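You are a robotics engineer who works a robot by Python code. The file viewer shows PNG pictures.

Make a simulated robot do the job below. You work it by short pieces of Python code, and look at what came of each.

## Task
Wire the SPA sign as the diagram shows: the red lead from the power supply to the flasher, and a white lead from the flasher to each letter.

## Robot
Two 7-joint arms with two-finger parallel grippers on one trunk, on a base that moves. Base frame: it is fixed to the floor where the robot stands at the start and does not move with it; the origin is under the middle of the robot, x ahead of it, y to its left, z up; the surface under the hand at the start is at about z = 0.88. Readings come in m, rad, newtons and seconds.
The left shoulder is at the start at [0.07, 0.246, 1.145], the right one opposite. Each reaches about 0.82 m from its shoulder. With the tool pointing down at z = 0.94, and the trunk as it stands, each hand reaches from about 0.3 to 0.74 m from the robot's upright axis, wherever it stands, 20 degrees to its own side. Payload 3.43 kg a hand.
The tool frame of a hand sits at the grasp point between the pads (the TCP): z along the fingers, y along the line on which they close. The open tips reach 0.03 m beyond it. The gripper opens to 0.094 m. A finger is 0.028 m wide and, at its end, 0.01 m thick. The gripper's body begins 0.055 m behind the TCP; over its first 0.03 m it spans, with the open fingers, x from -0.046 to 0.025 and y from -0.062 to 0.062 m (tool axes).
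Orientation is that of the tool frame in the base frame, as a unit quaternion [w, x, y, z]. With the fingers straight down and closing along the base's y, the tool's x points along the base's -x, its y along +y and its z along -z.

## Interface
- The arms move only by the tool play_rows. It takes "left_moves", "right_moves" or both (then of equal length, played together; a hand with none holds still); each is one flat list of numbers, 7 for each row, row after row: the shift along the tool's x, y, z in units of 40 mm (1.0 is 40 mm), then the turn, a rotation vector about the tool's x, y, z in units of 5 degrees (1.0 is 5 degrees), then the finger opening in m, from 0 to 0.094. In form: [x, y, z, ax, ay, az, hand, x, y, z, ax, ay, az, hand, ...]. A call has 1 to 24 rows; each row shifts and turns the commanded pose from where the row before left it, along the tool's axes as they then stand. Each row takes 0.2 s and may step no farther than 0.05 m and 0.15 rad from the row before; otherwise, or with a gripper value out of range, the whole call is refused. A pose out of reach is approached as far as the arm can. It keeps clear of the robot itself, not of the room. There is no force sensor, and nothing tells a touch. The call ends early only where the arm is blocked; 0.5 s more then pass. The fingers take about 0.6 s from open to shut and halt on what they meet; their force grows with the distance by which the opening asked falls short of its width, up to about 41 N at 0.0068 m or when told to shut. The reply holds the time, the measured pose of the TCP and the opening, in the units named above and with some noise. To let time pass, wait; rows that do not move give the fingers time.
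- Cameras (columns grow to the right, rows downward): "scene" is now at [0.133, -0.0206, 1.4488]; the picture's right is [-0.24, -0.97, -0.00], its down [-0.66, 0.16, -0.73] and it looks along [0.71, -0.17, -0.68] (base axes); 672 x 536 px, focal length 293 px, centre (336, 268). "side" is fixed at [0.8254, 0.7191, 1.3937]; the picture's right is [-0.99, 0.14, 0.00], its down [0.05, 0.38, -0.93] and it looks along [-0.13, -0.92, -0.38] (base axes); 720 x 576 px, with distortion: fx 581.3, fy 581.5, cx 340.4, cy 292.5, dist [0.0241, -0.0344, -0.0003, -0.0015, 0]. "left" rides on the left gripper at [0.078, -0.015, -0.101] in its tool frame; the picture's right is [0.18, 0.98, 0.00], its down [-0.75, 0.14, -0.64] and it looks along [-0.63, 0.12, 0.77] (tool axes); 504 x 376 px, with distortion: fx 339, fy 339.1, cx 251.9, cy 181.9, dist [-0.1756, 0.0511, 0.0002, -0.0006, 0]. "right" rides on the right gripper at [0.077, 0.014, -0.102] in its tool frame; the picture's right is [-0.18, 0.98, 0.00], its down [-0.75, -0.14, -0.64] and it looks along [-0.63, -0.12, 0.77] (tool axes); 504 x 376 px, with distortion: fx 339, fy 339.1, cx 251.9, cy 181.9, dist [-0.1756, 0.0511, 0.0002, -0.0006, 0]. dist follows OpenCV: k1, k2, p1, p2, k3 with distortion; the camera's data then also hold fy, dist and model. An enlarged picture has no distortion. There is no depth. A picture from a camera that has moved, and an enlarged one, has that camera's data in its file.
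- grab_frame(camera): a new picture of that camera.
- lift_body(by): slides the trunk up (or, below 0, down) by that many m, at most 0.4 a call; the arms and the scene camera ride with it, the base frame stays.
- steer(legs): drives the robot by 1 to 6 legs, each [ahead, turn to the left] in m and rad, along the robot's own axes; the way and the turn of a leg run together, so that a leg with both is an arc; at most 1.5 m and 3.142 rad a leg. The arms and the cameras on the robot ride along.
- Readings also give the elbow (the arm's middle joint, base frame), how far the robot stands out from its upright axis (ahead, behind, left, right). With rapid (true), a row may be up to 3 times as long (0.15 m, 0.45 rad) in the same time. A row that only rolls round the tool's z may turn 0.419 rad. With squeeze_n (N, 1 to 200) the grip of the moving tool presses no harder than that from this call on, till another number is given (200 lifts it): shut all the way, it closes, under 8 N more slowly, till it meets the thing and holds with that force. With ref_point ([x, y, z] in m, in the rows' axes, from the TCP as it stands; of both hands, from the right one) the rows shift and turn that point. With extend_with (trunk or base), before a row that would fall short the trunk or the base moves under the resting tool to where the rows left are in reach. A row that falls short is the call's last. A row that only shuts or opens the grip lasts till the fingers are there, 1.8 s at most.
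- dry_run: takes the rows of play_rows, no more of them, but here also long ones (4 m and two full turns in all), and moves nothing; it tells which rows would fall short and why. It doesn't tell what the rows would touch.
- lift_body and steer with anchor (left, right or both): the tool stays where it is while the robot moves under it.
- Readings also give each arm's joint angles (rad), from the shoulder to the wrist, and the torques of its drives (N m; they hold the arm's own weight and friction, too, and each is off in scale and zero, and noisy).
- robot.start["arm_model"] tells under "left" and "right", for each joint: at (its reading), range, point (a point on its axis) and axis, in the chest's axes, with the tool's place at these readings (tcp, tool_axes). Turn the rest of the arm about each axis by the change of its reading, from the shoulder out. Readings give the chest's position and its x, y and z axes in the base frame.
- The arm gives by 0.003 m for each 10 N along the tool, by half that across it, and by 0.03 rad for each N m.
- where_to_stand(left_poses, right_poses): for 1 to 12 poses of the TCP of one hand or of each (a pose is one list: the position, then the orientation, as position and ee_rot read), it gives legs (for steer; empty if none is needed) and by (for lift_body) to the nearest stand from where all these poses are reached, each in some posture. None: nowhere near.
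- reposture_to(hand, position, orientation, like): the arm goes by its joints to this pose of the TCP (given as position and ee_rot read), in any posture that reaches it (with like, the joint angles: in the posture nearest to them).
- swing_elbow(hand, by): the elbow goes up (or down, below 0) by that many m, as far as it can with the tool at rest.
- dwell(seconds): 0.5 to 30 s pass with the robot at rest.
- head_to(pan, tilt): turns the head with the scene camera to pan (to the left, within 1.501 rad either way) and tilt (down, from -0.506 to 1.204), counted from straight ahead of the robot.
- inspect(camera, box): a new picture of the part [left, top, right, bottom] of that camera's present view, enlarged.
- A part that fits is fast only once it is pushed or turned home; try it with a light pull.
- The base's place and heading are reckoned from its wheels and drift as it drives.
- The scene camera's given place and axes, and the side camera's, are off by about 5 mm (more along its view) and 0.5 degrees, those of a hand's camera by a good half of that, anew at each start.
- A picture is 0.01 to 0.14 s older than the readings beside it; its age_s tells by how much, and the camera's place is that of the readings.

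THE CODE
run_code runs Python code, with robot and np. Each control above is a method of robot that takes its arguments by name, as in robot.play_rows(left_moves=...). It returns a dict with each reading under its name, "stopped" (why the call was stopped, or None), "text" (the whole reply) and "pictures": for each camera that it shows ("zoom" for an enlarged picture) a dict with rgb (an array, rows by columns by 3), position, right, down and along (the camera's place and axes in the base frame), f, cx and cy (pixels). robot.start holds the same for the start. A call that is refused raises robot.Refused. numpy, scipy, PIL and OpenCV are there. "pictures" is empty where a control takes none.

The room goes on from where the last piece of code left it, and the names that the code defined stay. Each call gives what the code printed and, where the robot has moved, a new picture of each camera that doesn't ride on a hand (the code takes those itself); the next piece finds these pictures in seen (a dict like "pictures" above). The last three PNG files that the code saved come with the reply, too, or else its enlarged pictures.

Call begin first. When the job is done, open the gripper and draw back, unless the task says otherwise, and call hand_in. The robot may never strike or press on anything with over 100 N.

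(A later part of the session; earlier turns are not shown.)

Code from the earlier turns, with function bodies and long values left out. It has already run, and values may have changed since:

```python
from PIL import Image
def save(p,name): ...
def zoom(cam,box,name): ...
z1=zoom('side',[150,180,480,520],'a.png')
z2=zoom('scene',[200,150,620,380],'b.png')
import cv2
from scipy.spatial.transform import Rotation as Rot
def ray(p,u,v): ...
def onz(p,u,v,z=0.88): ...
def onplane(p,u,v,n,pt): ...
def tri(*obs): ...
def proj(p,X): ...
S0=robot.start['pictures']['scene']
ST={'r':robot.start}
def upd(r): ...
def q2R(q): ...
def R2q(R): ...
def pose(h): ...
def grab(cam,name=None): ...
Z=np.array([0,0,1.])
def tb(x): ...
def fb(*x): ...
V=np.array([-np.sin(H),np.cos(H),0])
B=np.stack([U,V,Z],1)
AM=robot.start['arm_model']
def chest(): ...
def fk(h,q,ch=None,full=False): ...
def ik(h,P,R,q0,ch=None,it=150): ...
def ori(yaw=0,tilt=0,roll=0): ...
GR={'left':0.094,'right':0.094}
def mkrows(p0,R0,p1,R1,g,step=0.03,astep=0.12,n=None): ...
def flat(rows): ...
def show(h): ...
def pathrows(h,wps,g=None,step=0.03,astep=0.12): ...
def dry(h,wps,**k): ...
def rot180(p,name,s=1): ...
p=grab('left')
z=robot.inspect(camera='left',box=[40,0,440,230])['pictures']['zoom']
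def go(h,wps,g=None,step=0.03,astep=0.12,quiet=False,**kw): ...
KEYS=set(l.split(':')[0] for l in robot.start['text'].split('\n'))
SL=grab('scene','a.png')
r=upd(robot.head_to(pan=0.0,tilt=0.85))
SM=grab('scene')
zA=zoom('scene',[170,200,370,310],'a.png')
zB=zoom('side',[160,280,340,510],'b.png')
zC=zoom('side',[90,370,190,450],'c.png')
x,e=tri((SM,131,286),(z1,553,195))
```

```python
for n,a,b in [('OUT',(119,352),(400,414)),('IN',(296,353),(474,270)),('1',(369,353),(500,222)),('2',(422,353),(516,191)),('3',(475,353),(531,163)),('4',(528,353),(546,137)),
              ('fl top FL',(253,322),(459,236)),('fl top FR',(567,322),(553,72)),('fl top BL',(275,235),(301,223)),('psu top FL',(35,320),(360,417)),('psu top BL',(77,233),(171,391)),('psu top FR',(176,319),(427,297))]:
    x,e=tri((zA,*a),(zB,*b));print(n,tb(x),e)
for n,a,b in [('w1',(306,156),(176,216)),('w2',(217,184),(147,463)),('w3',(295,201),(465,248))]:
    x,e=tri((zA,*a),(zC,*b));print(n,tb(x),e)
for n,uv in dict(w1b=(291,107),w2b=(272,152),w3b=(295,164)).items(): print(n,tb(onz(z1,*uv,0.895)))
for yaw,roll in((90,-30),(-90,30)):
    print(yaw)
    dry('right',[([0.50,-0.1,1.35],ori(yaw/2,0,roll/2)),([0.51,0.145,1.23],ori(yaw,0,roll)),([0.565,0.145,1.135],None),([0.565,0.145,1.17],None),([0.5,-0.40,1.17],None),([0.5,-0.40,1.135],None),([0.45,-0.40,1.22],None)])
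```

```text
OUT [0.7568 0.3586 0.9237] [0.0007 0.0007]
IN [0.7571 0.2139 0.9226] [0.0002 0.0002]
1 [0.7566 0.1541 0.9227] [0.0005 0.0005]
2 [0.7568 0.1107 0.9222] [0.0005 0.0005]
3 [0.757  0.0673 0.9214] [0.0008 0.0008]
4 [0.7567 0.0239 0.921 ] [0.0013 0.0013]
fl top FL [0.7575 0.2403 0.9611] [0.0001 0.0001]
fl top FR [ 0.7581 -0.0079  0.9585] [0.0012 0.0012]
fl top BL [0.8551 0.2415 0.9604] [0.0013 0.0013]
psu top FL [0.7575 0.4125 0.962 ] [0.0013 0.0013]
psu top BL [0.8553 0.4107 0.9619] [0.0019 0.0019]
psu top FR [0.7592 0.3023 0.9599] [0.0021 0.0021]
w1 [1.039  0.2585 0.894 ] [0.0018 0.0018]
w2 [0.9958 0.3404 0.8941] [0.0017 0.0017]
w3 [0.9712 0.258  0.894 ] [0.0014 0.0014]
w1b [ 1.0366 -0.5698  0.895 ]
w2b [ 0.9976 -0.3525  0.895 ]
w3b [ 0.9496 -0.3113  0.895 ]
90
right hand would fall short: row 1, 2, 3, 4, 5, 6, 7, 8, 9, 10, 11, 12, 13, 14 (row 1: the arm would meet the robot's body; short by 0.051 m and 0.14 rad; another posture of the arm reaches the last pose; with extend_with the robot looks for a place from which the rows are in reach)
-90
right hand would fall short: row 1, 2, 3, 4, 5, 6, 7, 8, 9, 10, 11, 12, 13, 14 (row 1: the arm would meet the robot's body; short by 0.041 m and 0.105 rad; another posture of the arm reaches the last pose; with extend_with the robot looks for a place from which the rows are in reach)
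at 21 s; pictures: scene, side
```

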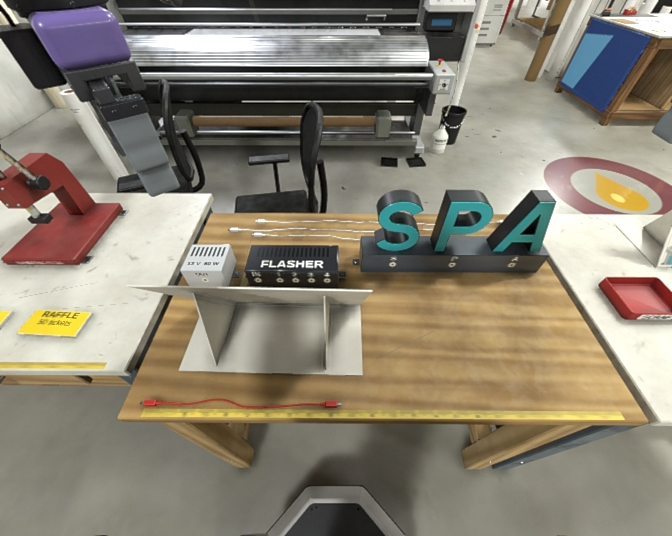

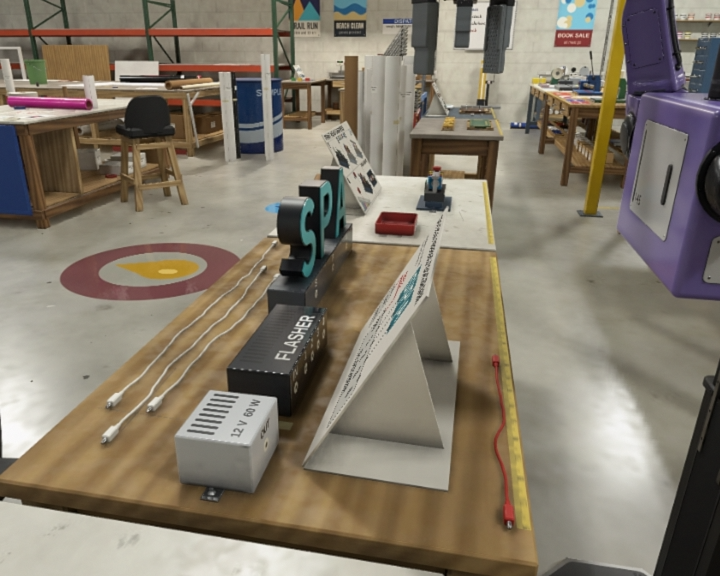

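```python
go('left',[([0.55,0.50,1.36],ori(90,0))])
rng=np.random.default_rng(0)
def margin(h,q):
    rg=np.array(AM[h]['range']);return np.minimum(q-rg[:,0],rg[:,1]-q)
def iks(h,P,R,n=40,ch=None):
    rg=np.array(AM[h]['range']);out=[]
    for k in range(n):
        q,e=ik(h,fb(P),R,rg[:,0]+(rg[:,1]-rg[:,0])*rng.uniform(0.1,0.9,7),ch,it=60)
        if e<1e-3: out.append(q)
    return out
def track(h,q,wps,ch=None,n=4):
    p,R=fk(h,q,ch);qs=[];es=[]
    for P,RR in wps:
        P=fb(P);RR=R if RR is None else RR
        rv=Rot.from_matrix(R.T@RR).as_rotvec()
        for i in range(1,n+1):
            q,e=ik(h,p+(P-p)*i/n,R@Rot.from_rotvec(rv*i/n).as_matrix(),q,ch,it=40);qs.append(q);es.append(e)
        p,R=P,RR
    return np.array(qs),max(es)
def elb(h,q,ch=None): return tb(fk(h,q,ch,True)[2][3])
import time;t=time.time()
for yaw,roll in((90,-30),(-90,30)):
    res=[]
    for q in iks('right',[0.565,0.145,1.135],ori(yaw,0,roll),40):
        qs,e=track('right',q,[([0.5,-0.40,1.17],None)],n=6)
        if e<1e-3: res.append((min(margin('right',x).min() for x in np.r_[[q],qs]),q,elb('right',q),qs[-1],elb('right',qs[-1])))
    res.sort(key=lambda x:-x[0])
    print(yaw)
    for x in res[:8]: print(round(x[0],2),x[1].round(2),x[2].round(2),x[3].round(2),x[4].round(2))
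print(time.time()-t)
```

```text
NOTE ["left joints allow a turn about the tool's z of: [0.349, -5.76]"]
left uvz [0.5518 0.4993 1.3616] z-axis [ 0.  0. -1.] y-axis [-1.      0.0014  0.    ] w 0.0941 
   q [2.965, 0.995, 0.482, 1.306, 1.086, 2.519, -2.543] elbow [0.2454 0.483  1.4159] stop None
90
-90
5.636415004730225
at 24 s; pictures: scene, side
```

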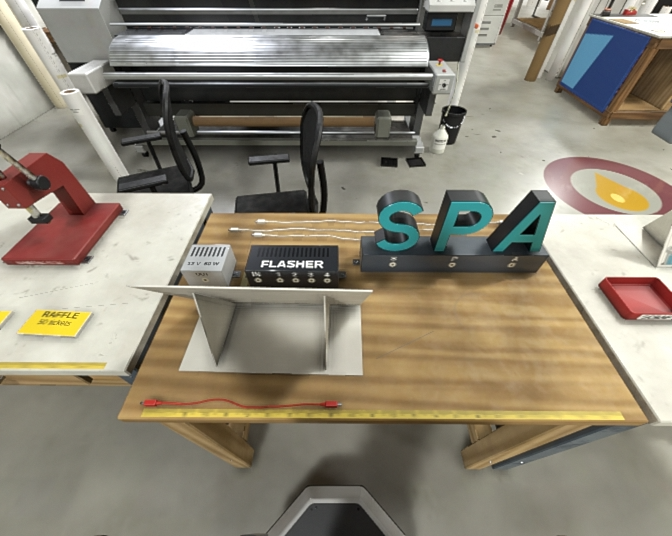

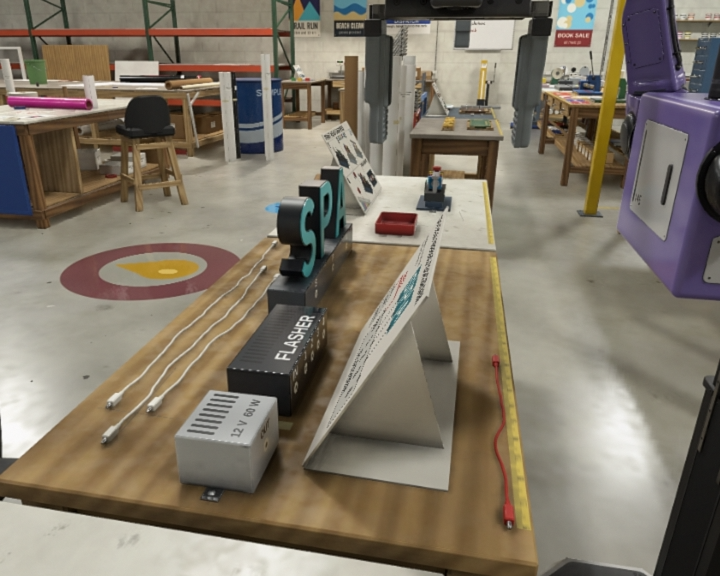

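```python
def chat(u,v=0.0,z=1.255,yaw=0): return fb(u,v,z),B@Rot.from_euler('z',yaw,degrees=True).as_matrix()
def best(h,P,R,ch=None,n=30,k=5):
    s=iks(h,P,R,n,ch);s.sort(key=lambda q:-margin(h,q).min())
    print(h,P,len(s))
    for q in s[:k]: print('  ',round(margin(h,q).min(),2),q.round(2),elb(h,q,ch).round(2))
    return s
print(tb(chest()[0]))
for yaw,roll in((90,-30),(-90,30)):
    print('yaw',yaw)
    best('right',[0.565,0.145,1.135],ori(yaw,0,roll))
    best('right',[0.5,-0.40,1.135],ori(yaw,0,roll))
    best('right',[0.5,-0.40,1.135],ori(yaw,0,roll),chat(0.03))
```

```text
[0.1175 0.0005 1.255 ]
yaw 90
right [0.565, 0.145, 1.135] 8
   0.31 [ 1.68 -0.09  1.61  1.57  0.48  2.01  2.54] [ 0.47 -0.19  1.29]
   0.28 [ 2.   -0.12  1.36  1.57 -1.18 -1.64  0.63] [ 0.45 -0.18  1.37]
   0.23 [ 2.18 -0.17  1.22  1.57 -1.07 -1.43  0.55] [ 0.42 -0.17  1.41]
   0.21 [ 2.23 -0.19  1.18  1.57 -1.04 -1.37  0.52] [ 0.41 -0.16  1.42]
   0.19 [ 2.04 -0.12  1.33  1.57  1.04  1.59  2.81] [ 0.44 -0.18  1.38]
right [0.5, -0.4, 1.135] 11
   0.06 [ 1.58  2.    1.73  2.45 -1.27 -1.44 -0.67] [ 0.09 -0.52  1.26]
   0.06 [ 0.55  2.39  2.47  2.45 -1.12 -0.71 -0.95] [ 0.1  -0.46  1.44]
   0.06 [ 1.54  2.    1.76  2.45 -1.27 -1.42 -0.67] [ 0.09 -0.52  1.26]
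   0.06 [0.7  2.26 2.39 2.45 1.49 0.88 1.82] [ 0.09 -0.48  1.4 ]
   0.06 [1.23 2.04 2.02 2.45 1.18 1.26 1.72] [ 0.09 -0.52  1.3 ]
right [0.5, -0.4, 1.135] 9
   0.34 [ 1.04  1.69  2.21  2.18 -1.33 -1.39 -0.62] [ 0.1  -0.54  1.28]
   0.34 [2.04 1.67 1.26 2.18 0.92 1.51 1.67] [ 0.1  -0.54  1.25]
   0.34 [1.12 1.69 2.13 2.18 1.01 1.4  1.72] [ 0.1  -0.54  1.27]
   0.15 [ 0.82  1.72  2.42  2.18 -1.32 -1.35 -0.63] [ 0.1  -0.54  1.29]
   0.14 [ 2.8  -0.13 -0.56  2.18  1.36 -0.62 -2.86] [ 0.22 -0.22  1.52]
yaw -90
right [0.565, 0.145, 1.135] 9
   0.31 [ 1.6  -0.09  1.67  1.57  0.35  2.1  -0.68] [ 0.47 -0.19  1.27]
   0.3 [ 1.88 -0.1   1.45  1.57  0.81  1.77 -0.43] [ 0.46 -0.19  1.34]
   0.3 [ 1.53 -0.1   1.73  1.57  0.22  2.19 -0.77] [ 0.47 -0.19  1.25]
   0.3 [ 1.52 -0.1   1.74  1.57  0.21  2.2  -0.78] [ 0.47 -0.19  1.24]
   0.28 [ 1.43 -0.12  1.8   1.57  0.04  2.31 -0.89] [ 0.47 -0.18  1.22]
right [0.5, -0.4, 1.135] 7
   0.06 [ 1.4   2.02  1.88  2.45  1.11  1.35 -1.45] [ 0.09 -0.52  1.28]
   0.04 [ 0.43  2.51  2.52  2.45  1.85  0.56 -1.37] [ 0.12 -0.43  1.47]
   0.03 [ 2.8  -0.37 -0.77  2.45  1.68 -0.91  0.06] [ 0.3  -0.16  1.51]
   0.03 [ 2.8  -0.37 -0.77  2.45 -1.94  0.91  2.72] [ 0.3  -0.16  1.51]
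   0.03 [ 2.94 -0.23 -0.69  2.45  1.49 -0.71  0.06] [ 0.27 -0.2   1.53]
right [0.5, -0.4, 1.135] 13
   0.34 [ 1.15  1.68  2.11  2.18 -1.33 -1.41  2.52] [ 0.1  -0.54  1.27]
   0.34 [ 1.99  1.67  1.31  2.18  0.93  1.5  -1.47] [ 0.1  -0.54  1.25]
   0.34 [ 1.42  1.67  1.85  2.18  0.98  1.44 -1.44] [ 0.1  -0.54  1.26]
   0.31 [-0.84  1.46 -2.13  2.18 -1.34 -1.54  2.55] [ 0.1  -0.54  1.24]
   0.29 [-0.86  1.46 -2.11  2.18 -1.34 -1.54  2.55] [ 0.1  -0.54  1.24]
at 24 s; pictures: none, as the robot has not moved
```

```python
r=upd(robot.head_to(pan=-0.8,tilt=0.75)); SR=grab('scene','a.png')
zD=zoom('side',[330,160,510,290],'b.png')
r=upd(robot.head_to(pan=0.0,tilt=0.85))
```

```text
at 27 s; pictures: scene, side, a.png, b.png
```

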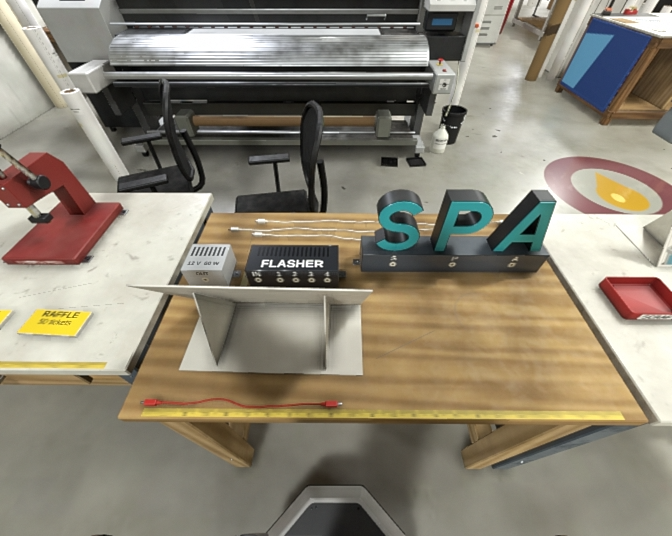

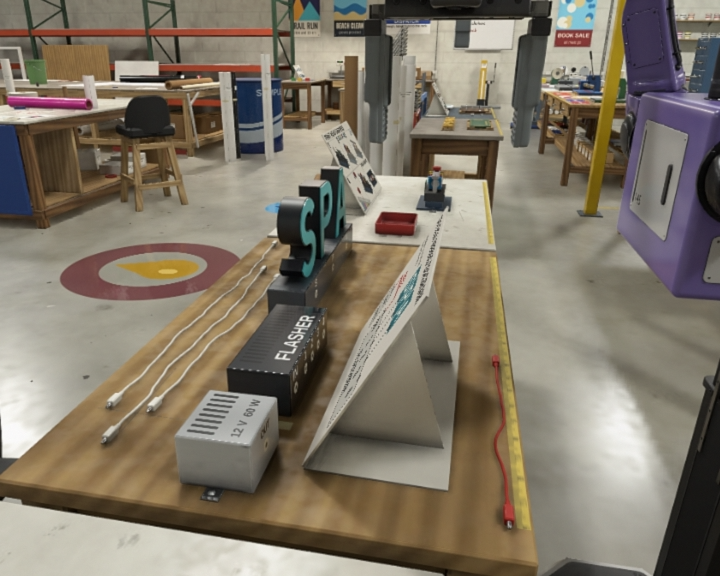

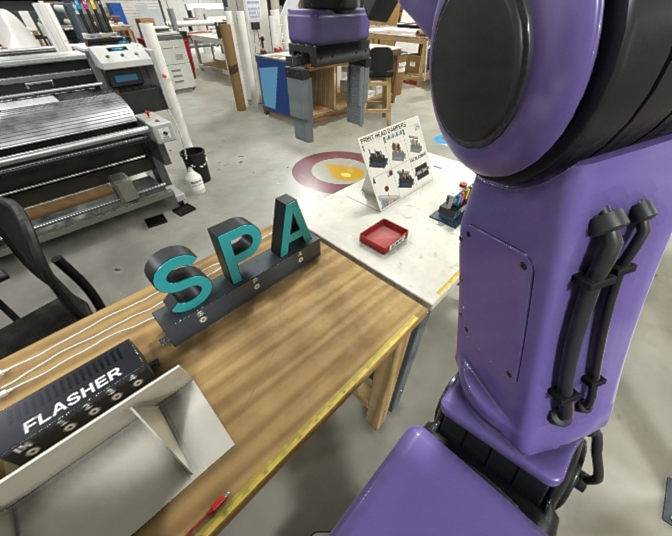

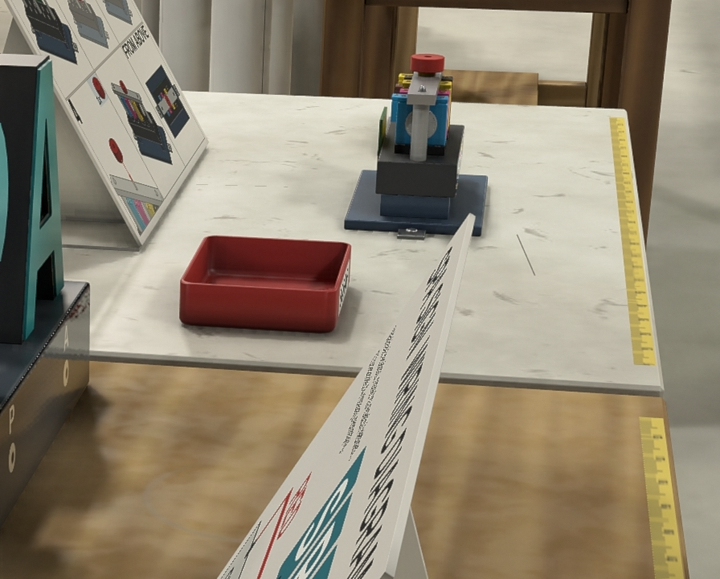

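```python
r=upd(robot.steer(legs=[[-0.08,0]]));print(tb(chest()[0]),r['robot x, y, heading'])
def repost(h,P,R,like):
    r=upd(robot.reposture_to(hand=h,position=[float(x) for x in fb(P)],orientation=R2q(R),like=[float(x) for x in like]))
    extra=[l for l in r['text'].split('\n') if l.split(':')[0] not in KEYS]
    if extra: print('NOTE',extra)
    show(h)
P=[0.52,-0.33,1.36];R=ori(45,0,-20)
q,e=ik('right',fb(P),R,[1.8,0.9,1.5,1.8,-1.2,-1.6,0.5]);print(q,e,elb('right',q))
qs,e=track('right',q,[([0.51,0.145,1.23],ori(90,0,-30)),([0.565,0.145,1.135],None),([0.5,-0.40,1.17],None)],n=5)
print(e);print(qs.round(2))
```

```text
[0.0431 0.0002 1.2554] [0.0377, -0.0155, -0.339]
[ 2.4216  0.9892  1.3407  1.6879 -0.387  -2.5579  0.8557] 5.15277903980095e-05 [ 0.2396 -0.4718  1.3884]
6.461197691923611e-05
[[ 2.31  0.87  1.45  1.81 -0.49 -2.38  0.85]
 [ 2.21  0.68  1.53  1.85 -0.62 -2.24  0.84]
 [ 2.11  0.44  1.59  1.79 -0.76 -2.14  0.81]
 [ 2.02  0.18  1.62  1.65 -0.91 -2.07  0.74]
 [ 1.92 -0.1   1.65  1.42 -1.09 -2.01  0.6 ]
 [ 1.88 -0.1   1.63  1.41 -1.15 -1.97  0.58]
 [ 1.84 -0.1   1.61  1.39 -1.21 -1.94  0.55]
 [ 1.79 -0.11  1.59  1.37 -1.27 -1.9   0.52]
 [ 1.75 -0.11  1.57  1.35 -1.32 -1.86  0.48]
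 [ 1.71 -0.12  1.55  1.31 -1.38 -1.82  0.45]
 [ 1.74  0.27  1.55  1.75 -1.35 -1.84  0.5 ]
 [ 1.74  0.65  1.58  2.05 -1.34 -1.84  0.41]
 [ 1.71  1.04  1.64  2.23 -1.33 -1.78  0.18]
 [ 1.68  1.41  1.7   2.28 -1.3  -1.68 -0.18]
 [ 1.68  1.69  1.72  2.2  -1.22 -1.58 -0.58]]
at 29 s; pictures: scene, side
```

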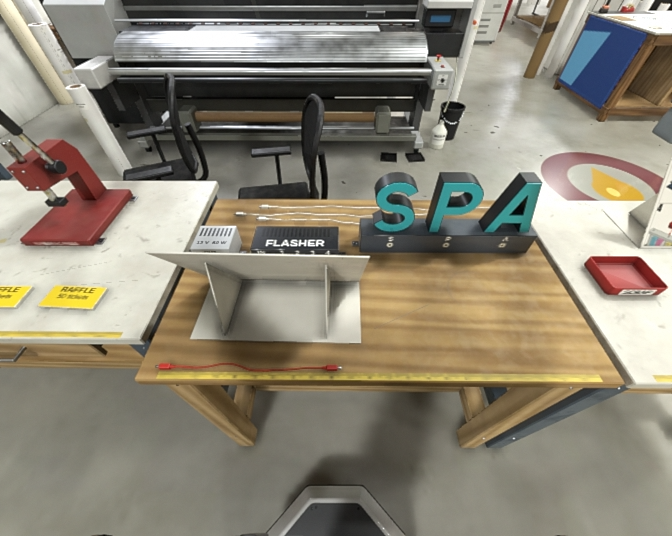

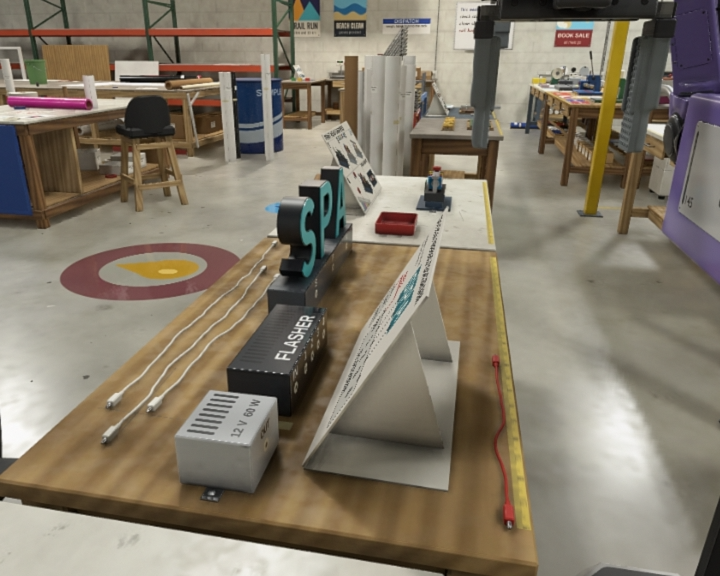

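```python
repost('right',P,R,q)
dry('right',[([0.51,0.145,1.23],ori(91.3,0,-30)),([0.565,0.145,1.135],None),([0.565,0.145,1.17],None),([0.5,-0.40,1.17],None),([0.5,-0.40,1.135],None),([0.45,-0.40,1.22],None)])
```

```text
right uvz [ 0.5196 -0.3301  1.3599] z-axis [ 0.2431 -0.238  -0.9404] y-axis [-0.6631  0.6668 -0.3402] w 0.094 
   q [2.447, 0.979, 1.297, 1.676, -0.412, -2.506, 0.81] elbow [ 0.2363 -0.4727  1.3941] stop None
every row is in reach
at 32 s; pictures: scene, side
```

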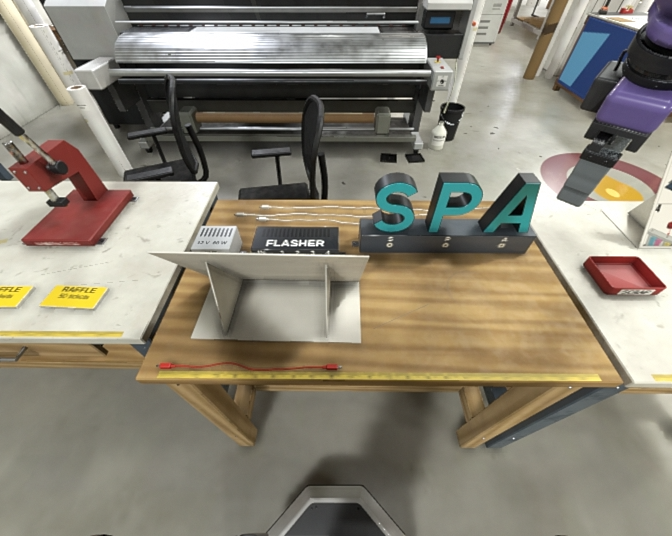

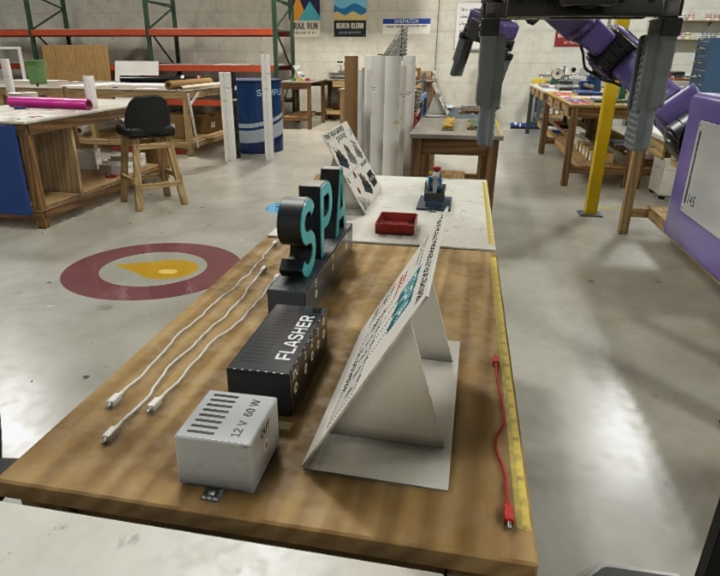

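```python
RE=ori(88.7,0,-30);dE=B.T@RE[:,2];print(dE)
E0=np.array([0.556,0.145,1.148])
go('right',[([0.51,-0.05,1.30],ori(75,0,-28)),(E0-0.09*dE,RE),(E0-0.05*dE,RE)],g=0.06)
pr=grab('right','a.png')
z=zoom('side',[340,130,520,330],'b.png')
```

```text
[ 0.4999 -0.0113 -0.866 ]
NOTE ["right joints allow a turn about the tool's z of: [2.618, -3.665]"]
right uvz [0.5296 0.1436 1.191 ] z-axis [ 0.5022 -0.0168 -0.8646] y-axis [-0.8645  0.0151 -0.5025] w 0.06 
   q [1.895, -0.112, 1.546, 1.381, -1.168, -1.88, 0.543] elbow [ 0.3798 -0.1855  1.3426] stop None
at 37 s; pictures: scene, side, a.png, b.png
```

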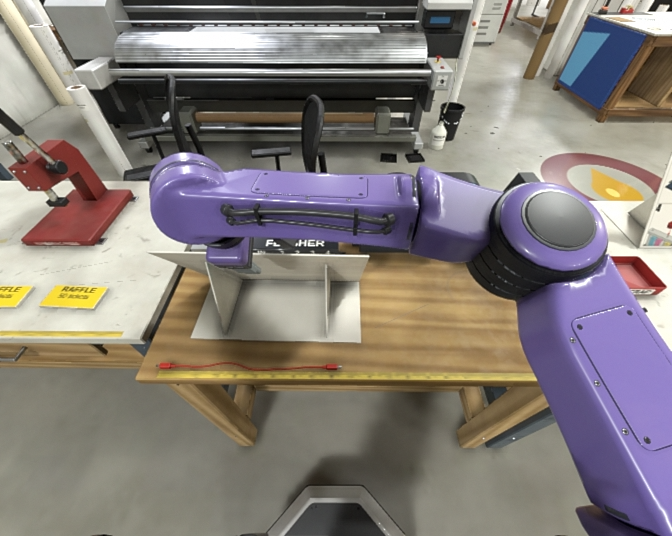

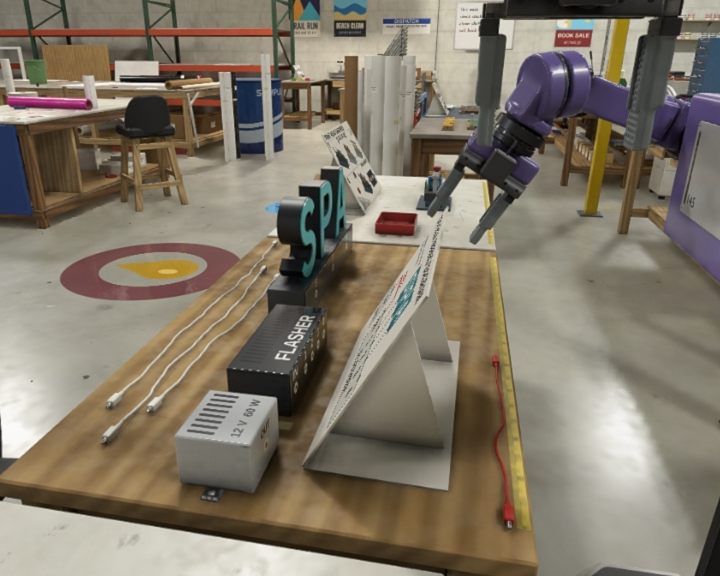

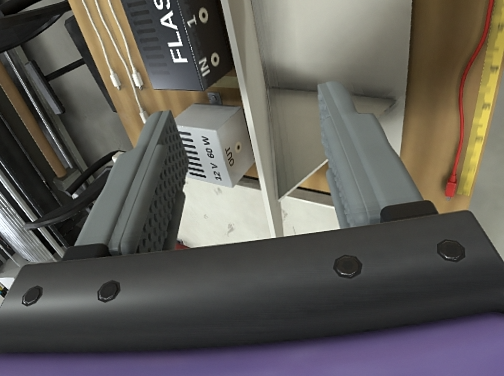

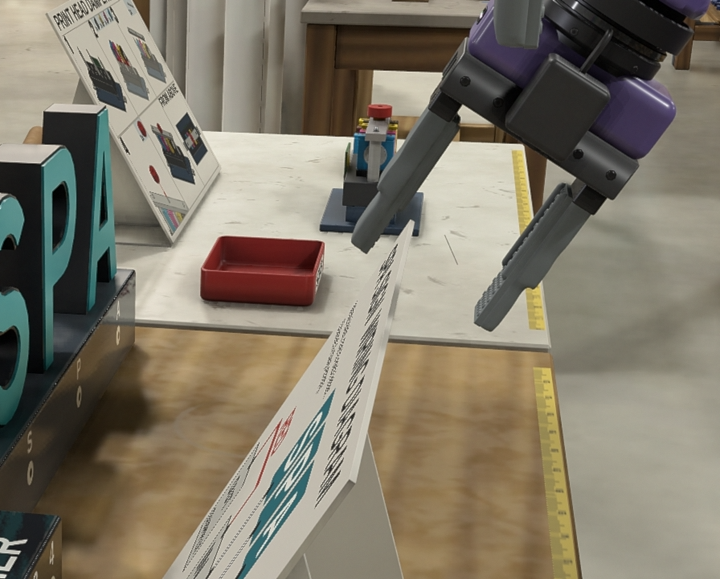

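```python
p,R=pose('right')
for uv in [(239,2),(258,120),(274,228)]:
    X=onplane(pr,*uv,R[:,2],p+0.05*R[:,2]);print(R.T@(X-p))
for uv in [(222,2),(236,80)]:
    X=onz(pr,*uv,0.887);print('foot',R.T@(X-p),tb(X))
print(proj(pr,p+0.03*R[:,2]+0.03*R[:,1]),proj(pr,p+0.03*R[:,2]-0.03*R[:,1]))
print(proj(z,p+0.03*R[:,2]+0.035*R[:,1]),proj(z,p+0.03*R[:,2]-0.035*R[:,1]))
```

```text
[0.0498 0.004  0.05  ]
[-0.0077  0.0018  0.05  ]
[-0.089  -0.0018  0.05  ]
foot [-0.0042 -0.0404  0.3751] [0.753  0.1409 0.887 ]
foot [-0.1175 -0.0459  0.3774] [0.7613 0.2541 0.887 ]
[318.7319 117.3744] [187.6555 138.6127]
[474.6722 324.0444] [354.2546 247.0666]
at 37 s; pictures: none, as the robot has not moved
```

```python
def grip(h,g,n=1,**kw):
    GR[h]=g
    r=upd(robot.play_rows(**{h+'_moves':[0,0,0,0,0,0,g]*n},**kw));print(h,'width',r[h+'_gripper_width'],r['stopped']);return r
p,R=pose('right')
RE=ori(88.0,0,-30)
G0=tb(p+0.065*R[:,2]+0.002*R[:,1])
go('right',[(G0,RE)],g=0.04,step=0.015)
pr=grab('right','a.png')
t0=np.array(ST['r']['right_joint torques'])
grip('right',0.012);grip('right',0.0,squeeze_n=200)
show('right');print(t0,ST['r']['right_joint torques'])
pr=grab('right','b.png')
```

```text
NOTE ["right joints allow a turn about the tool's z of: [2.618, -3.491]"]
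right uvz [0.5601 0.1435 1.1326] z-axis [ 0.4998 -0.0136 -0.866 ] y-axis [-0.8655  0.0293 -0.5   ] w 0.0401 
   q [1.773, -0.124, 1.487, 1.312, -1.326, -1.766, 0.473] elbow [ 0.3899 -0.1785  1.3052] stop None
right width 0.0119 None
right width 0.0072 None
right uvz [0.5603 0.1435 1.1329] z-axis [ 0.4947 -0.0136 -0.869 ] y-axis [-0.8686  0.0259 -0.4949] w 0.0072 
   q [1.772, -0.124, 1.489, 1.307, -1.319, -1.768, 0.466] elbow [ 0.3899 -0.1785  1.3052] stop None
[16.65  3.27  8.22 -2.56 -0.62 -0.02  0.12] [16.7, 2.88, 7.37, -2.3, -0.22, -0.14, 0.2]
at 40 s; pictures: scene, side, a.png, b.png
```

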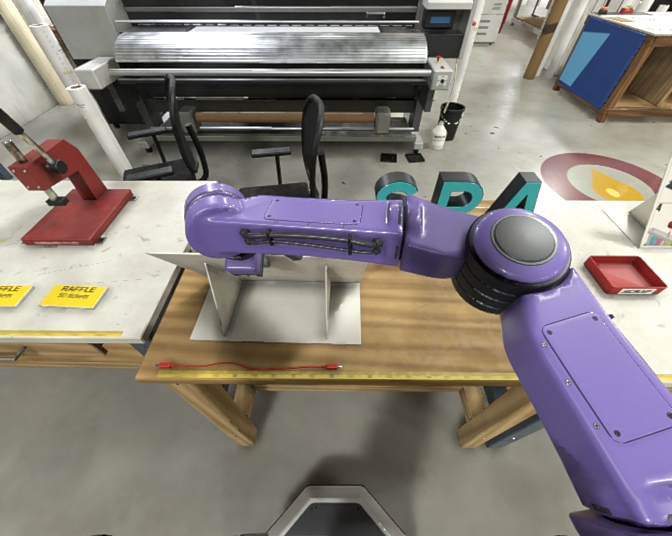

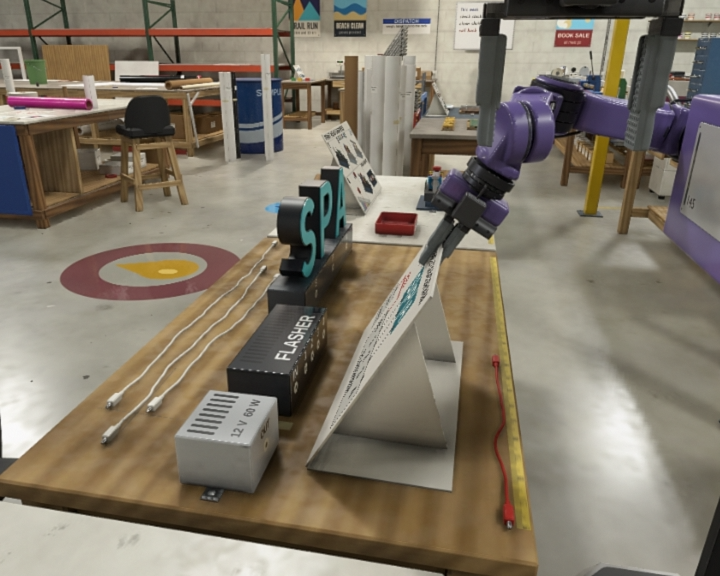

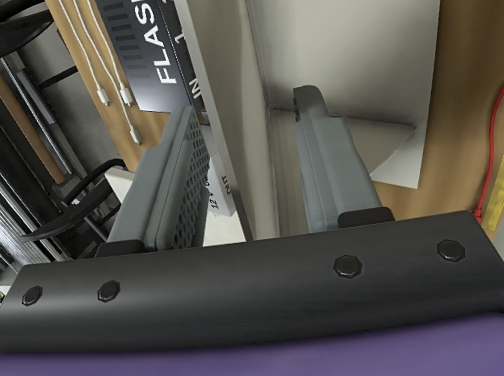

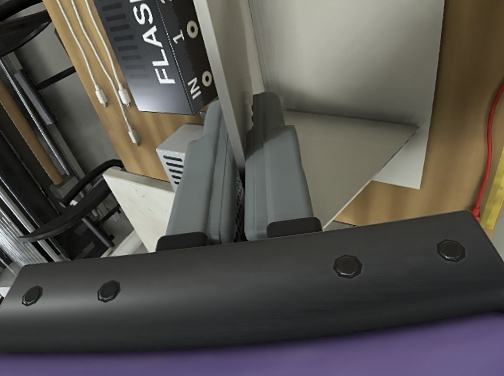

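```python
G0=tb(pose('right')[0]);RE0=pose('right')[1]
go('right',[(G0+[-0.005,0,0.03],RE0)],step=0.008)
print(ST['r']['right_joint torques'])
pr=grab('right','a.png')
```

```text
NOTE ["right joints allow a turn about the tool's z of: [2.618, -3.491]"]
right uvz [0.5576 0.1448 1.1622] z-axis [ 0.4932 -0.0102 -0.8699] y-axis [-0.8694  0.0285 -0.4933] w 0.0072 
   q [1.799, -0.124, 1.536, 1.306, -1.272, -1.824, 0.476] elbow [ 0.3856 -0.182   1.3175] stop None
[17.59, 3.63, 9.17, -2.8, -0.92, -0.26, 0.11]
at 41 s; pictures: scene, side, a.png
```

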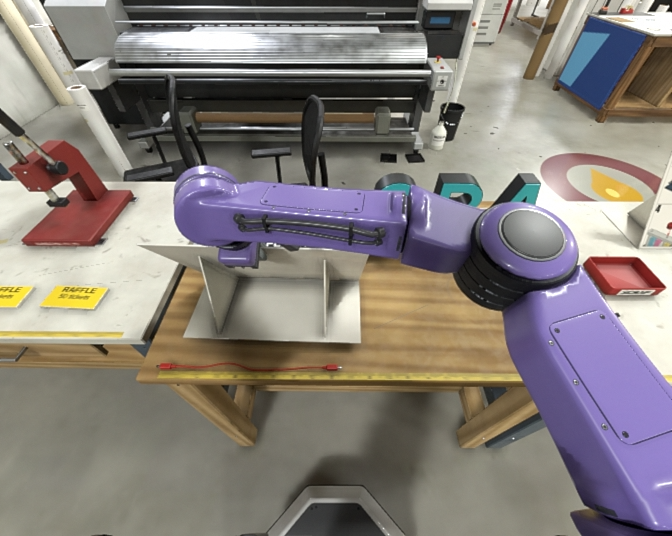

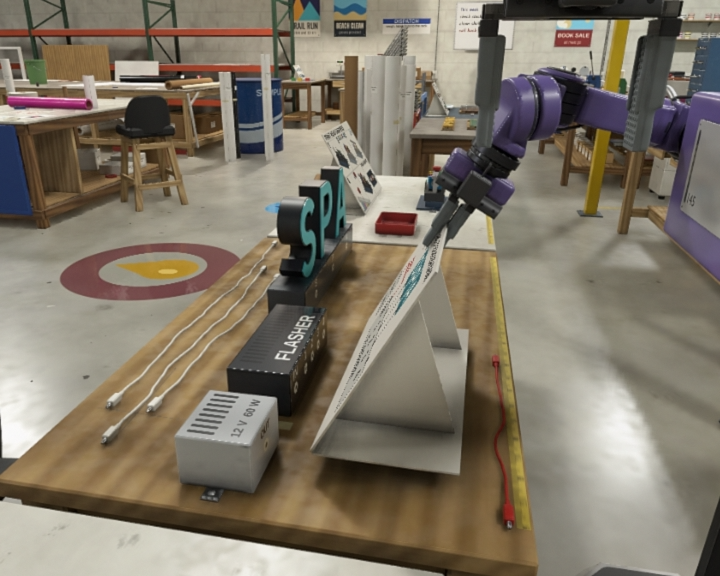

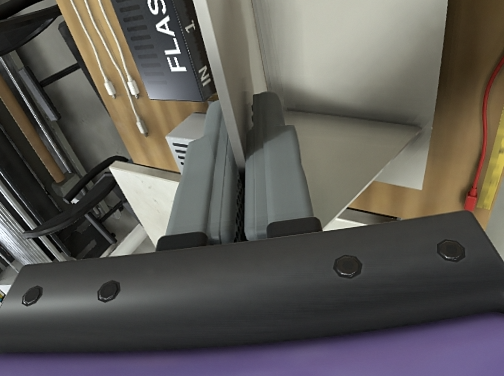

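```python
RE1=pose('right')[1]
go('right',[([0.555,0.145,1.175],RE1),([0.555,-0.26,1.175],RE1),([0.49,-0.39,1.175],RE1),([0.49,-0.39,1.148],RE1)],step=0.015)
```

```text
NOTE ["right joints allow a turn about the tool's z of: [2.967, -3.142]"]
NOTE ["right joints allow a turn about the tool's z of: [3.491, -2.443]"]
right uvz [ 0.4861 -0.3905  1.1495] z-axis [ 0.4966 -0.0197 -0.8678] y-axis [-0.8671  0.0334 -0.497 ] w 0.0072 
   q [1.78, 1.721, 1.564, 2.271, -1.3, -1.564, -0.497] elbow [ 0.098  -0.5361  1.2522] stop None
at 51 s; pictures: scene, side
```

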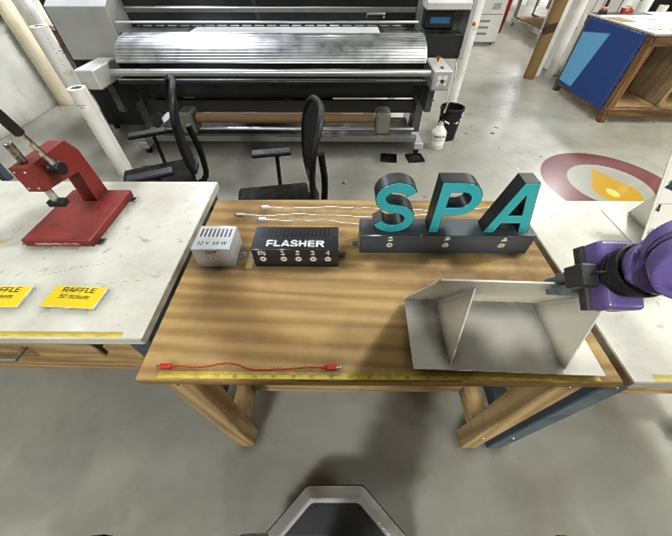

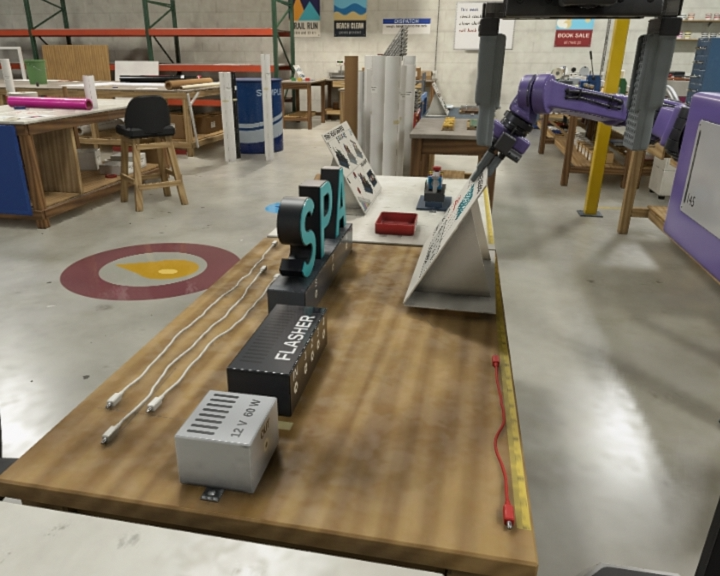

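```python
KEYS|={"left joints allow a turn about the tool's z of","right joints allow a turn about the tool's z of"}
def rel(h,d,**k):
    return go(h,[(tb(pose(h)[0])+np.array(d),None)],**k)
rel('right',[0.003,0,-0.0165],step=0.004)
print(ST['r']['right_joint torques'])
PARK=(tb(pose('right')[0]),pose('right')[1])
grip('right',0.02);grip('right',0.05)
pr=grab('right','a.png')
rel('right',-0.08*(B.T@pose('right')[1][:,2]),step=0.015)
```

```text
right uvz [ 0.4894 -0.3911  1.132 ] z-axis [ 0.5032 -0.0201 -0.8639] y-axis [-0.8633  0.0338 -0.5036] w 0.0072 
   q [1.761, 1.721, 1.525, 2.271, -1.365, -1.499, -0.511] elbow [ 0.098  -0.5361  1.2522] stop None
[6.72, -2.16, 7.65, -1.54, -0.13, 0.25, 0.07]
right width 0.0201 None
right width 0.0502 None
right uvz [ 0.45   -0.3894  1.2008] z-axis [ 0.4942 -0.0201 -0.8691] y-axis [-0.8685  0.0333 -0.4946] w 0.0502 
   q [1.868, 1.784, 1.681, 2.332, -1.077, -1.777, -0.431] elbow [ 0.0753 -0.5365  1.2494] stop None
at 55 s; pictures: scene, side, a.png
```

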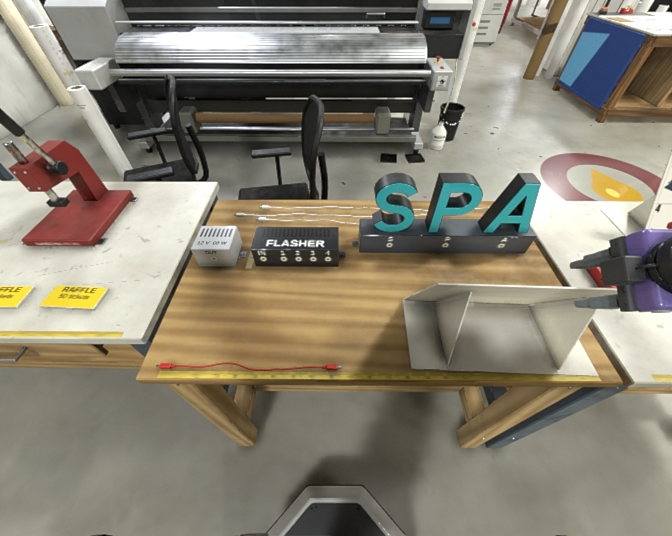

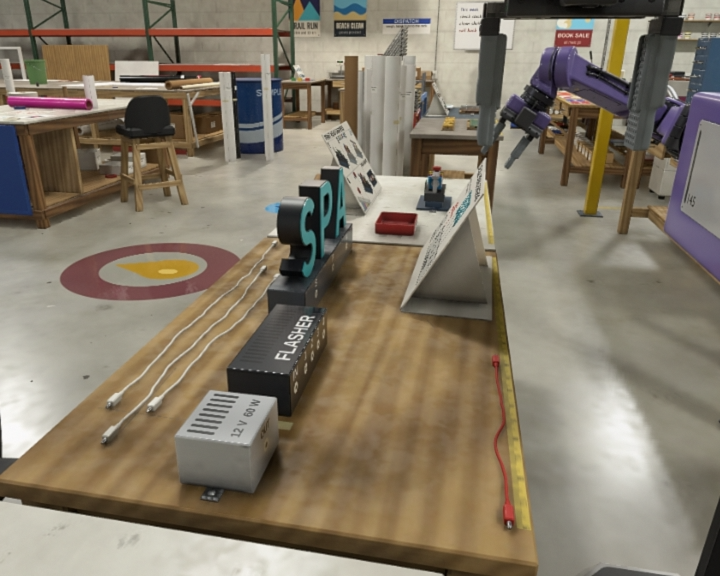

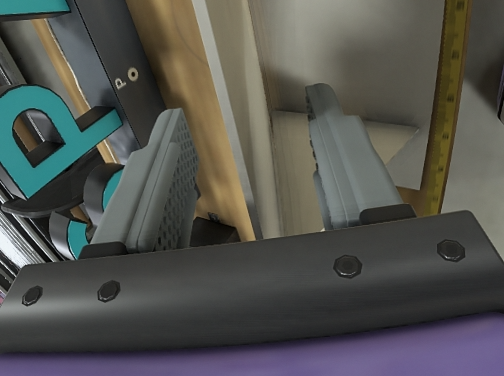

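```python
go('right',[([0.50,-0.36,1.36],ori(45,0,-20))])
ch=chat(0.14)
res=[]
for q in iks('left',[0.73,0.25,0.945],ori(0,0,0),60,ch):
    qs1,e1=track('left',q,[([0.73,0.36,0.945],None),([0.448,0.39,0.92],ori(90))],ch)
    qs2,e2=track('left',q,[([0.73,0.06,0.945],None),([0.5,0.05,0.92],ori(-60))],ch)
    res.append((min(margin('left',x).min() for x in np.r_[[q],qs1,qs2]),max(e1,e2),q,elb('left',q,ch),qs1[-1],qs2[-1]))
res.sort(key=lambda x:-x[0])
for x in res[:12]: print(round(x[0],2),round(x[1],4),x[2].round(2),x[3].round(2),x[4].round(2),x[5].round(2))
```

```text
right uvz [ 0.4983 -0.3604  1.3608] z-axis [ 0.2447 -0.2392 -0.9396] y-axis [-0.6656  0.6632 -0.3422] w 0.0502 
   q [2.363, 1.093, 1.45, 1.731, -0.283, -2.745, 0.965] elbow [ 0.2238 -0.4864  1.3668] stop None
0.22 0.0002 [ 2.    0.28  0.34  1.3  -0.34 -0.95  0.57] [0.48 0.32 1.35] [ 2.45  0.39 -0.4   2.29 -0.27 -0.09  1.33] [ 2.25 -0.16  0.53  2.04 -0.82 -0.45  0.42]
0.22 0.0002 [ 1.97  0.33  0.41  1.3  -0.44 -0.99  0.64] [0.48 0.33 1.34] [ 2.46  0.41 -0.4   2.29 -0.47 -0.1   1.52] [ 2.21 -0.09  0.56  2.04 -0.94 -0.52  0.54]
0.22 0.0001 [ 1.77  0.58  0.86  1.3  -0.86 -1.25  0.91] [0.46 0.39 1.29] [ 2.29  2.04  0.48  2.29 -1.53 -1.78  2.57] [ 1.85  0.32  0.87  2.04 -1.3  -1.07  0.87]
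0.22 0.0001 [ 1.68  0.63  1.03  1.3  -0.96 -1.35  0.97] [0.46 0.4  1.27] [ 1.98  1.87  0.71  2.29 -1.52 -1.56  2.56] [ 1.72  0.41  1.    2.04 -1.35 -1.24  0.91]
0.22 0.0 [ 1.51  0.69  1.31  1.3  -1.1  -1.51  1.05] [0.45 0.41 1.23] [ 1.54  1.78  1.1   2.29 -1.51 -1.41  2.55] [ 1.48  0.52  1.21  2.04 -1.4  -1.49  0.96]
0.22 0.0 [ 1.49  0.69  1.34  1.3  -1.11 -1.52  1.05] [0.45 0.41 1.23] [ 1.5   1.77  1.13  2.29 -1.51 -1.4   2.55] [ 1.46  0.52  1.23  2.04 -1.4  -1.51  0.96]
0.22 0.0 [ 1.33  0.71  1.59  1.3  -1.21 -1.67  1.11] [0.44 0.41 1.2 ] [ 1.18  1.76  1.43  2.29 -1.51 -1.34  2.55] [ 1.25  0.57  1.43  2.04 -1.43 -1.71  0.99]
0.22 0.0 [ 1.31  0.71  1.62  1.3  -1.22 -1.68  1.11] [0.44 0.41 1.2 ] [ 1.15  1.75  1.45  2.29 -1.51 -1.33  2.55] [ 1.23  0.57  1.45  2.04 -1.43 -1.73  1.  ]
0.22 0.0 [ 1.09  0.67  1.97  1.3  -1.35 -1.89  1.16] [0.43 0.4  1.15] [ 0.7   1.76  1.87  2.29 -1.51 -1.24  2.54] [ 0.94  0.57  1.73  2.04 -1.47 -2.    1.03]
0.1 0.0002 [ 2.03  0.14  0.15  1.3  -0.05 -0.89  0.39] [0.48 0.28 1.36] [ 2.44  0.36 -0.41  2.29  0.17 -0.09  0.91] [ 2.33 -0.3   0.47  2.04 -0.45 -0.34  0.09]
0.07 0.0002 [ 2.04  0.09  0.1   1.3   0.03 -0.88  0.34] [0.48 0.27 1.36] [ 2.44  0.35 -0.41  2.29  0.28 -0.09  0.81] [ 2.34 -0.33  0.46  2.04 -0.34 -0.32 -0.01]
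0.05 0.0001 [ 1.83  0.53  0.77  1.3  -0.79 -1.19  0.87] [0.47 0.38 1.3 ] [ 2.92  1.12 -0.49  2.29 -1.47 -0.86  2.51] [ 1.93  0.25  0.8   2.04 -1.26 -0.96  0.84]
at 58 s; pictures: scene, side
```

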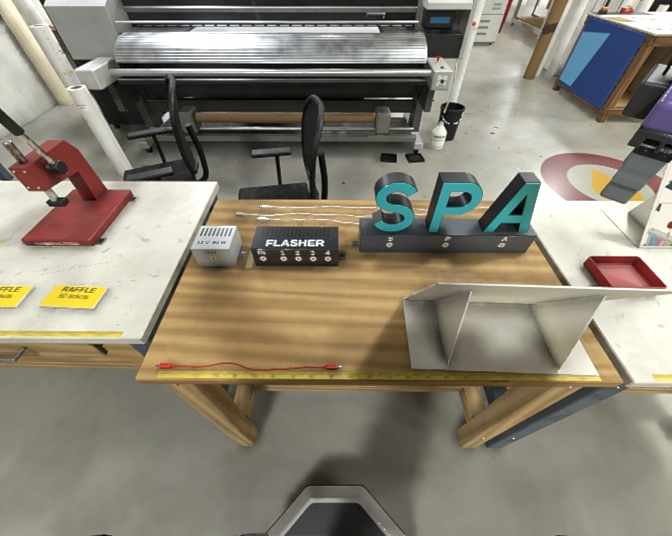

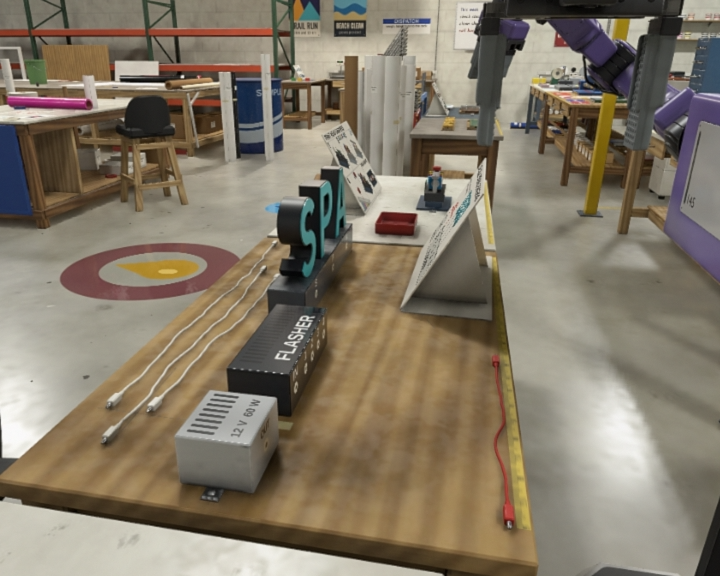

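```python
r=upd(robot.steer(legs=[[0.10,0]]));print(tb(chest()[0]),r['robot x, y, heading'])
P=[0.62,0.33,1.25];R=ori(20,15)
q,e=ik('left',fb(P),R,[2.0,0.8,1.2,1.6,-0.7,-2.0,1.0]);print(q,e,elb('left',q))
repost('left',P,R,q)
go('left',[([0.70,0.15,1.02],ori(0,0))])
pl=grab('left','a.png')
```

```text
[ 0.1348 -0.0015  1.2544] [0.126, -0.0457, -0.346]
[ 2.3957  1.1687  1.1367  1.8895 -0.7171 -2.0408  1.6964] 2.0620631171467087e-05 [0.3086 0.5003 1.3478]
left uvz [0.6205 0.3296 1.2488] z-axis [ 0.2408  0.0863 -0.9667] y-axis [-0.3402  0.9403 -0.0008] w 0.0941 
   q [2.499, 1.154, 1.021, 1.899, -0.71, -1.99, 1.665] elbow [0.3068 0.5002 1.3586] stop None
left uvz [0.6998 0.1501 1.0199] z-axis [ 0.002   0.0003 -1.    ] y-axis [-0.0037  1.      0.0003] w 0.0941 
   q [1.812, 0.541, 1.105, 1.473, -0.888, -1.496, 1.286] elbow [0.4637 0.3703 1.3077] stop None
at 68 s; pictures: scene, side, a.png
```

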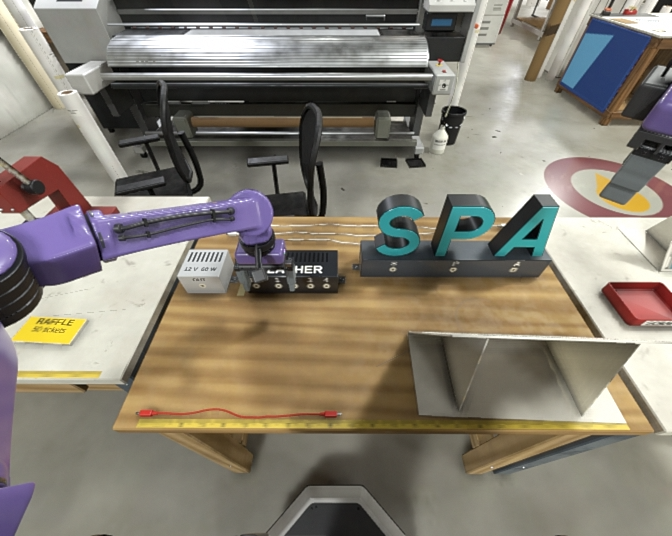

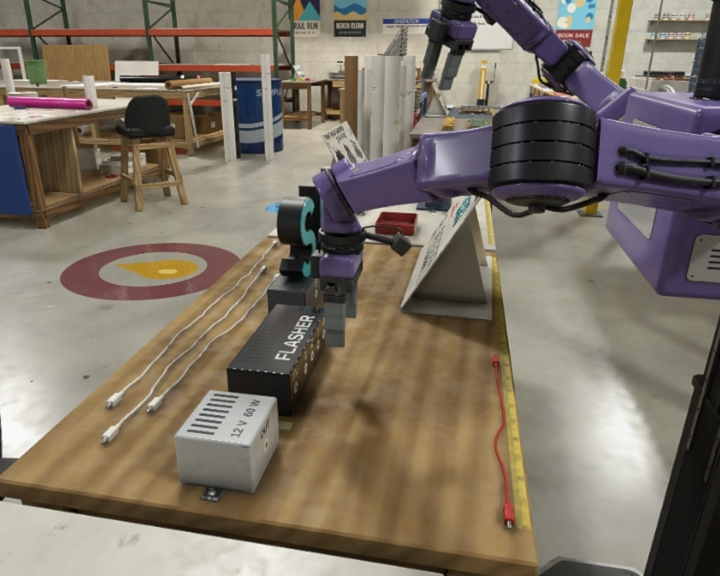

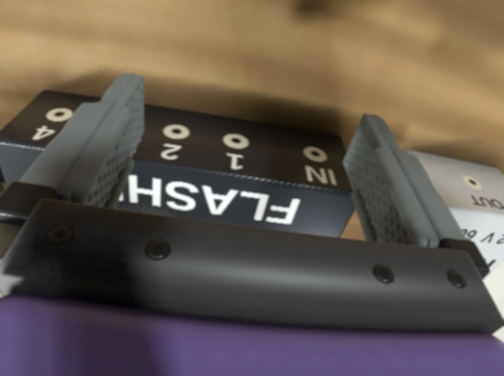

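```python
SOCK={'OUT':[0.757,0.3586,0.923],'IN':[0.757,0.2139,0.9226],'1':[0.757,0.1541,0.9225],'2':[0.757,0.1107,0.922],'3':[0.757,0.0673,0.9215],'4':[0.757,0.0239,0.921]}
def shot(h):
    p=dict(grab(h));p['tool']=pose(h);p['h']=h;p['q']=list(ST['r'][h+'_joint angles']);return p
def rectify(p,c,ex,ey,half=0.02,res=0.0002):
    n=int(round(2*half/res))+1
    a=np.linspace(-half,half,n);A,Bb=np.meshgrid(a,a)
    X=c+A[...,None]*ex+Bb[...,None]*ey-p['position']
    C=np.stack([X@p['right'],X@p['down'],X@p['along']],-1)
    x=C[...,0]/C[...,2];y=C[...,1]/C[...,2]
    if p.get('dist') is not None:
        k1,k2,p1,p2,k3=p['dist'];r2=x*x+y*y;d=1+k1*r2+k2*r2*r2+k3*r2**3
        x,y=x*d+2*p1*x*y+p2*(r2+2*x*x),y*d+p1*(r2+2*y*y)+2*p2*x*y
    return cv2.remap(p['rgb'],(p['cx']+p['f']*x).astype('f4'),(p['cy']+p.get('fy',p['f'])*y).astype('f4'),cv2.INTER_CUBIC)
CAL=[]
for P,R in [([0.70,0.15,1.02],ori(0,0)),([0.69,0.17,1.0],ori(35,0)),([0.69,0.11,1.0],ori(-35,0)),([0.66,0.14,0.99],ori(0,25)),([0.70,0.13,0.97],ori(0,12)),([0.66,0.27,1.02],ori(0,10)),([0.70,0.22,0.97],ori(0,5)),([0.71,0.35,0.97],ori(0,5)),([0.70,0.33,1.0],ori(35,10)),([0.70,0.37,1.0],ori(-35,10))]:
    go('left',[(P,R)],quiet=True);robot.dwell(seconds=0.5);CAL.append(shot('left'))
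rows=[]
for p in CAL:
    rows.append(np.concatenate([rectify(p,fb(SOCK[k]),-V,-Z,0.016,0.0004) for k in SOCK],1))
Image.fromarray(np.concatenate(rows,0)).save('a.png')
```

```text
at 90 s; pictures: scene, side, a.png
```

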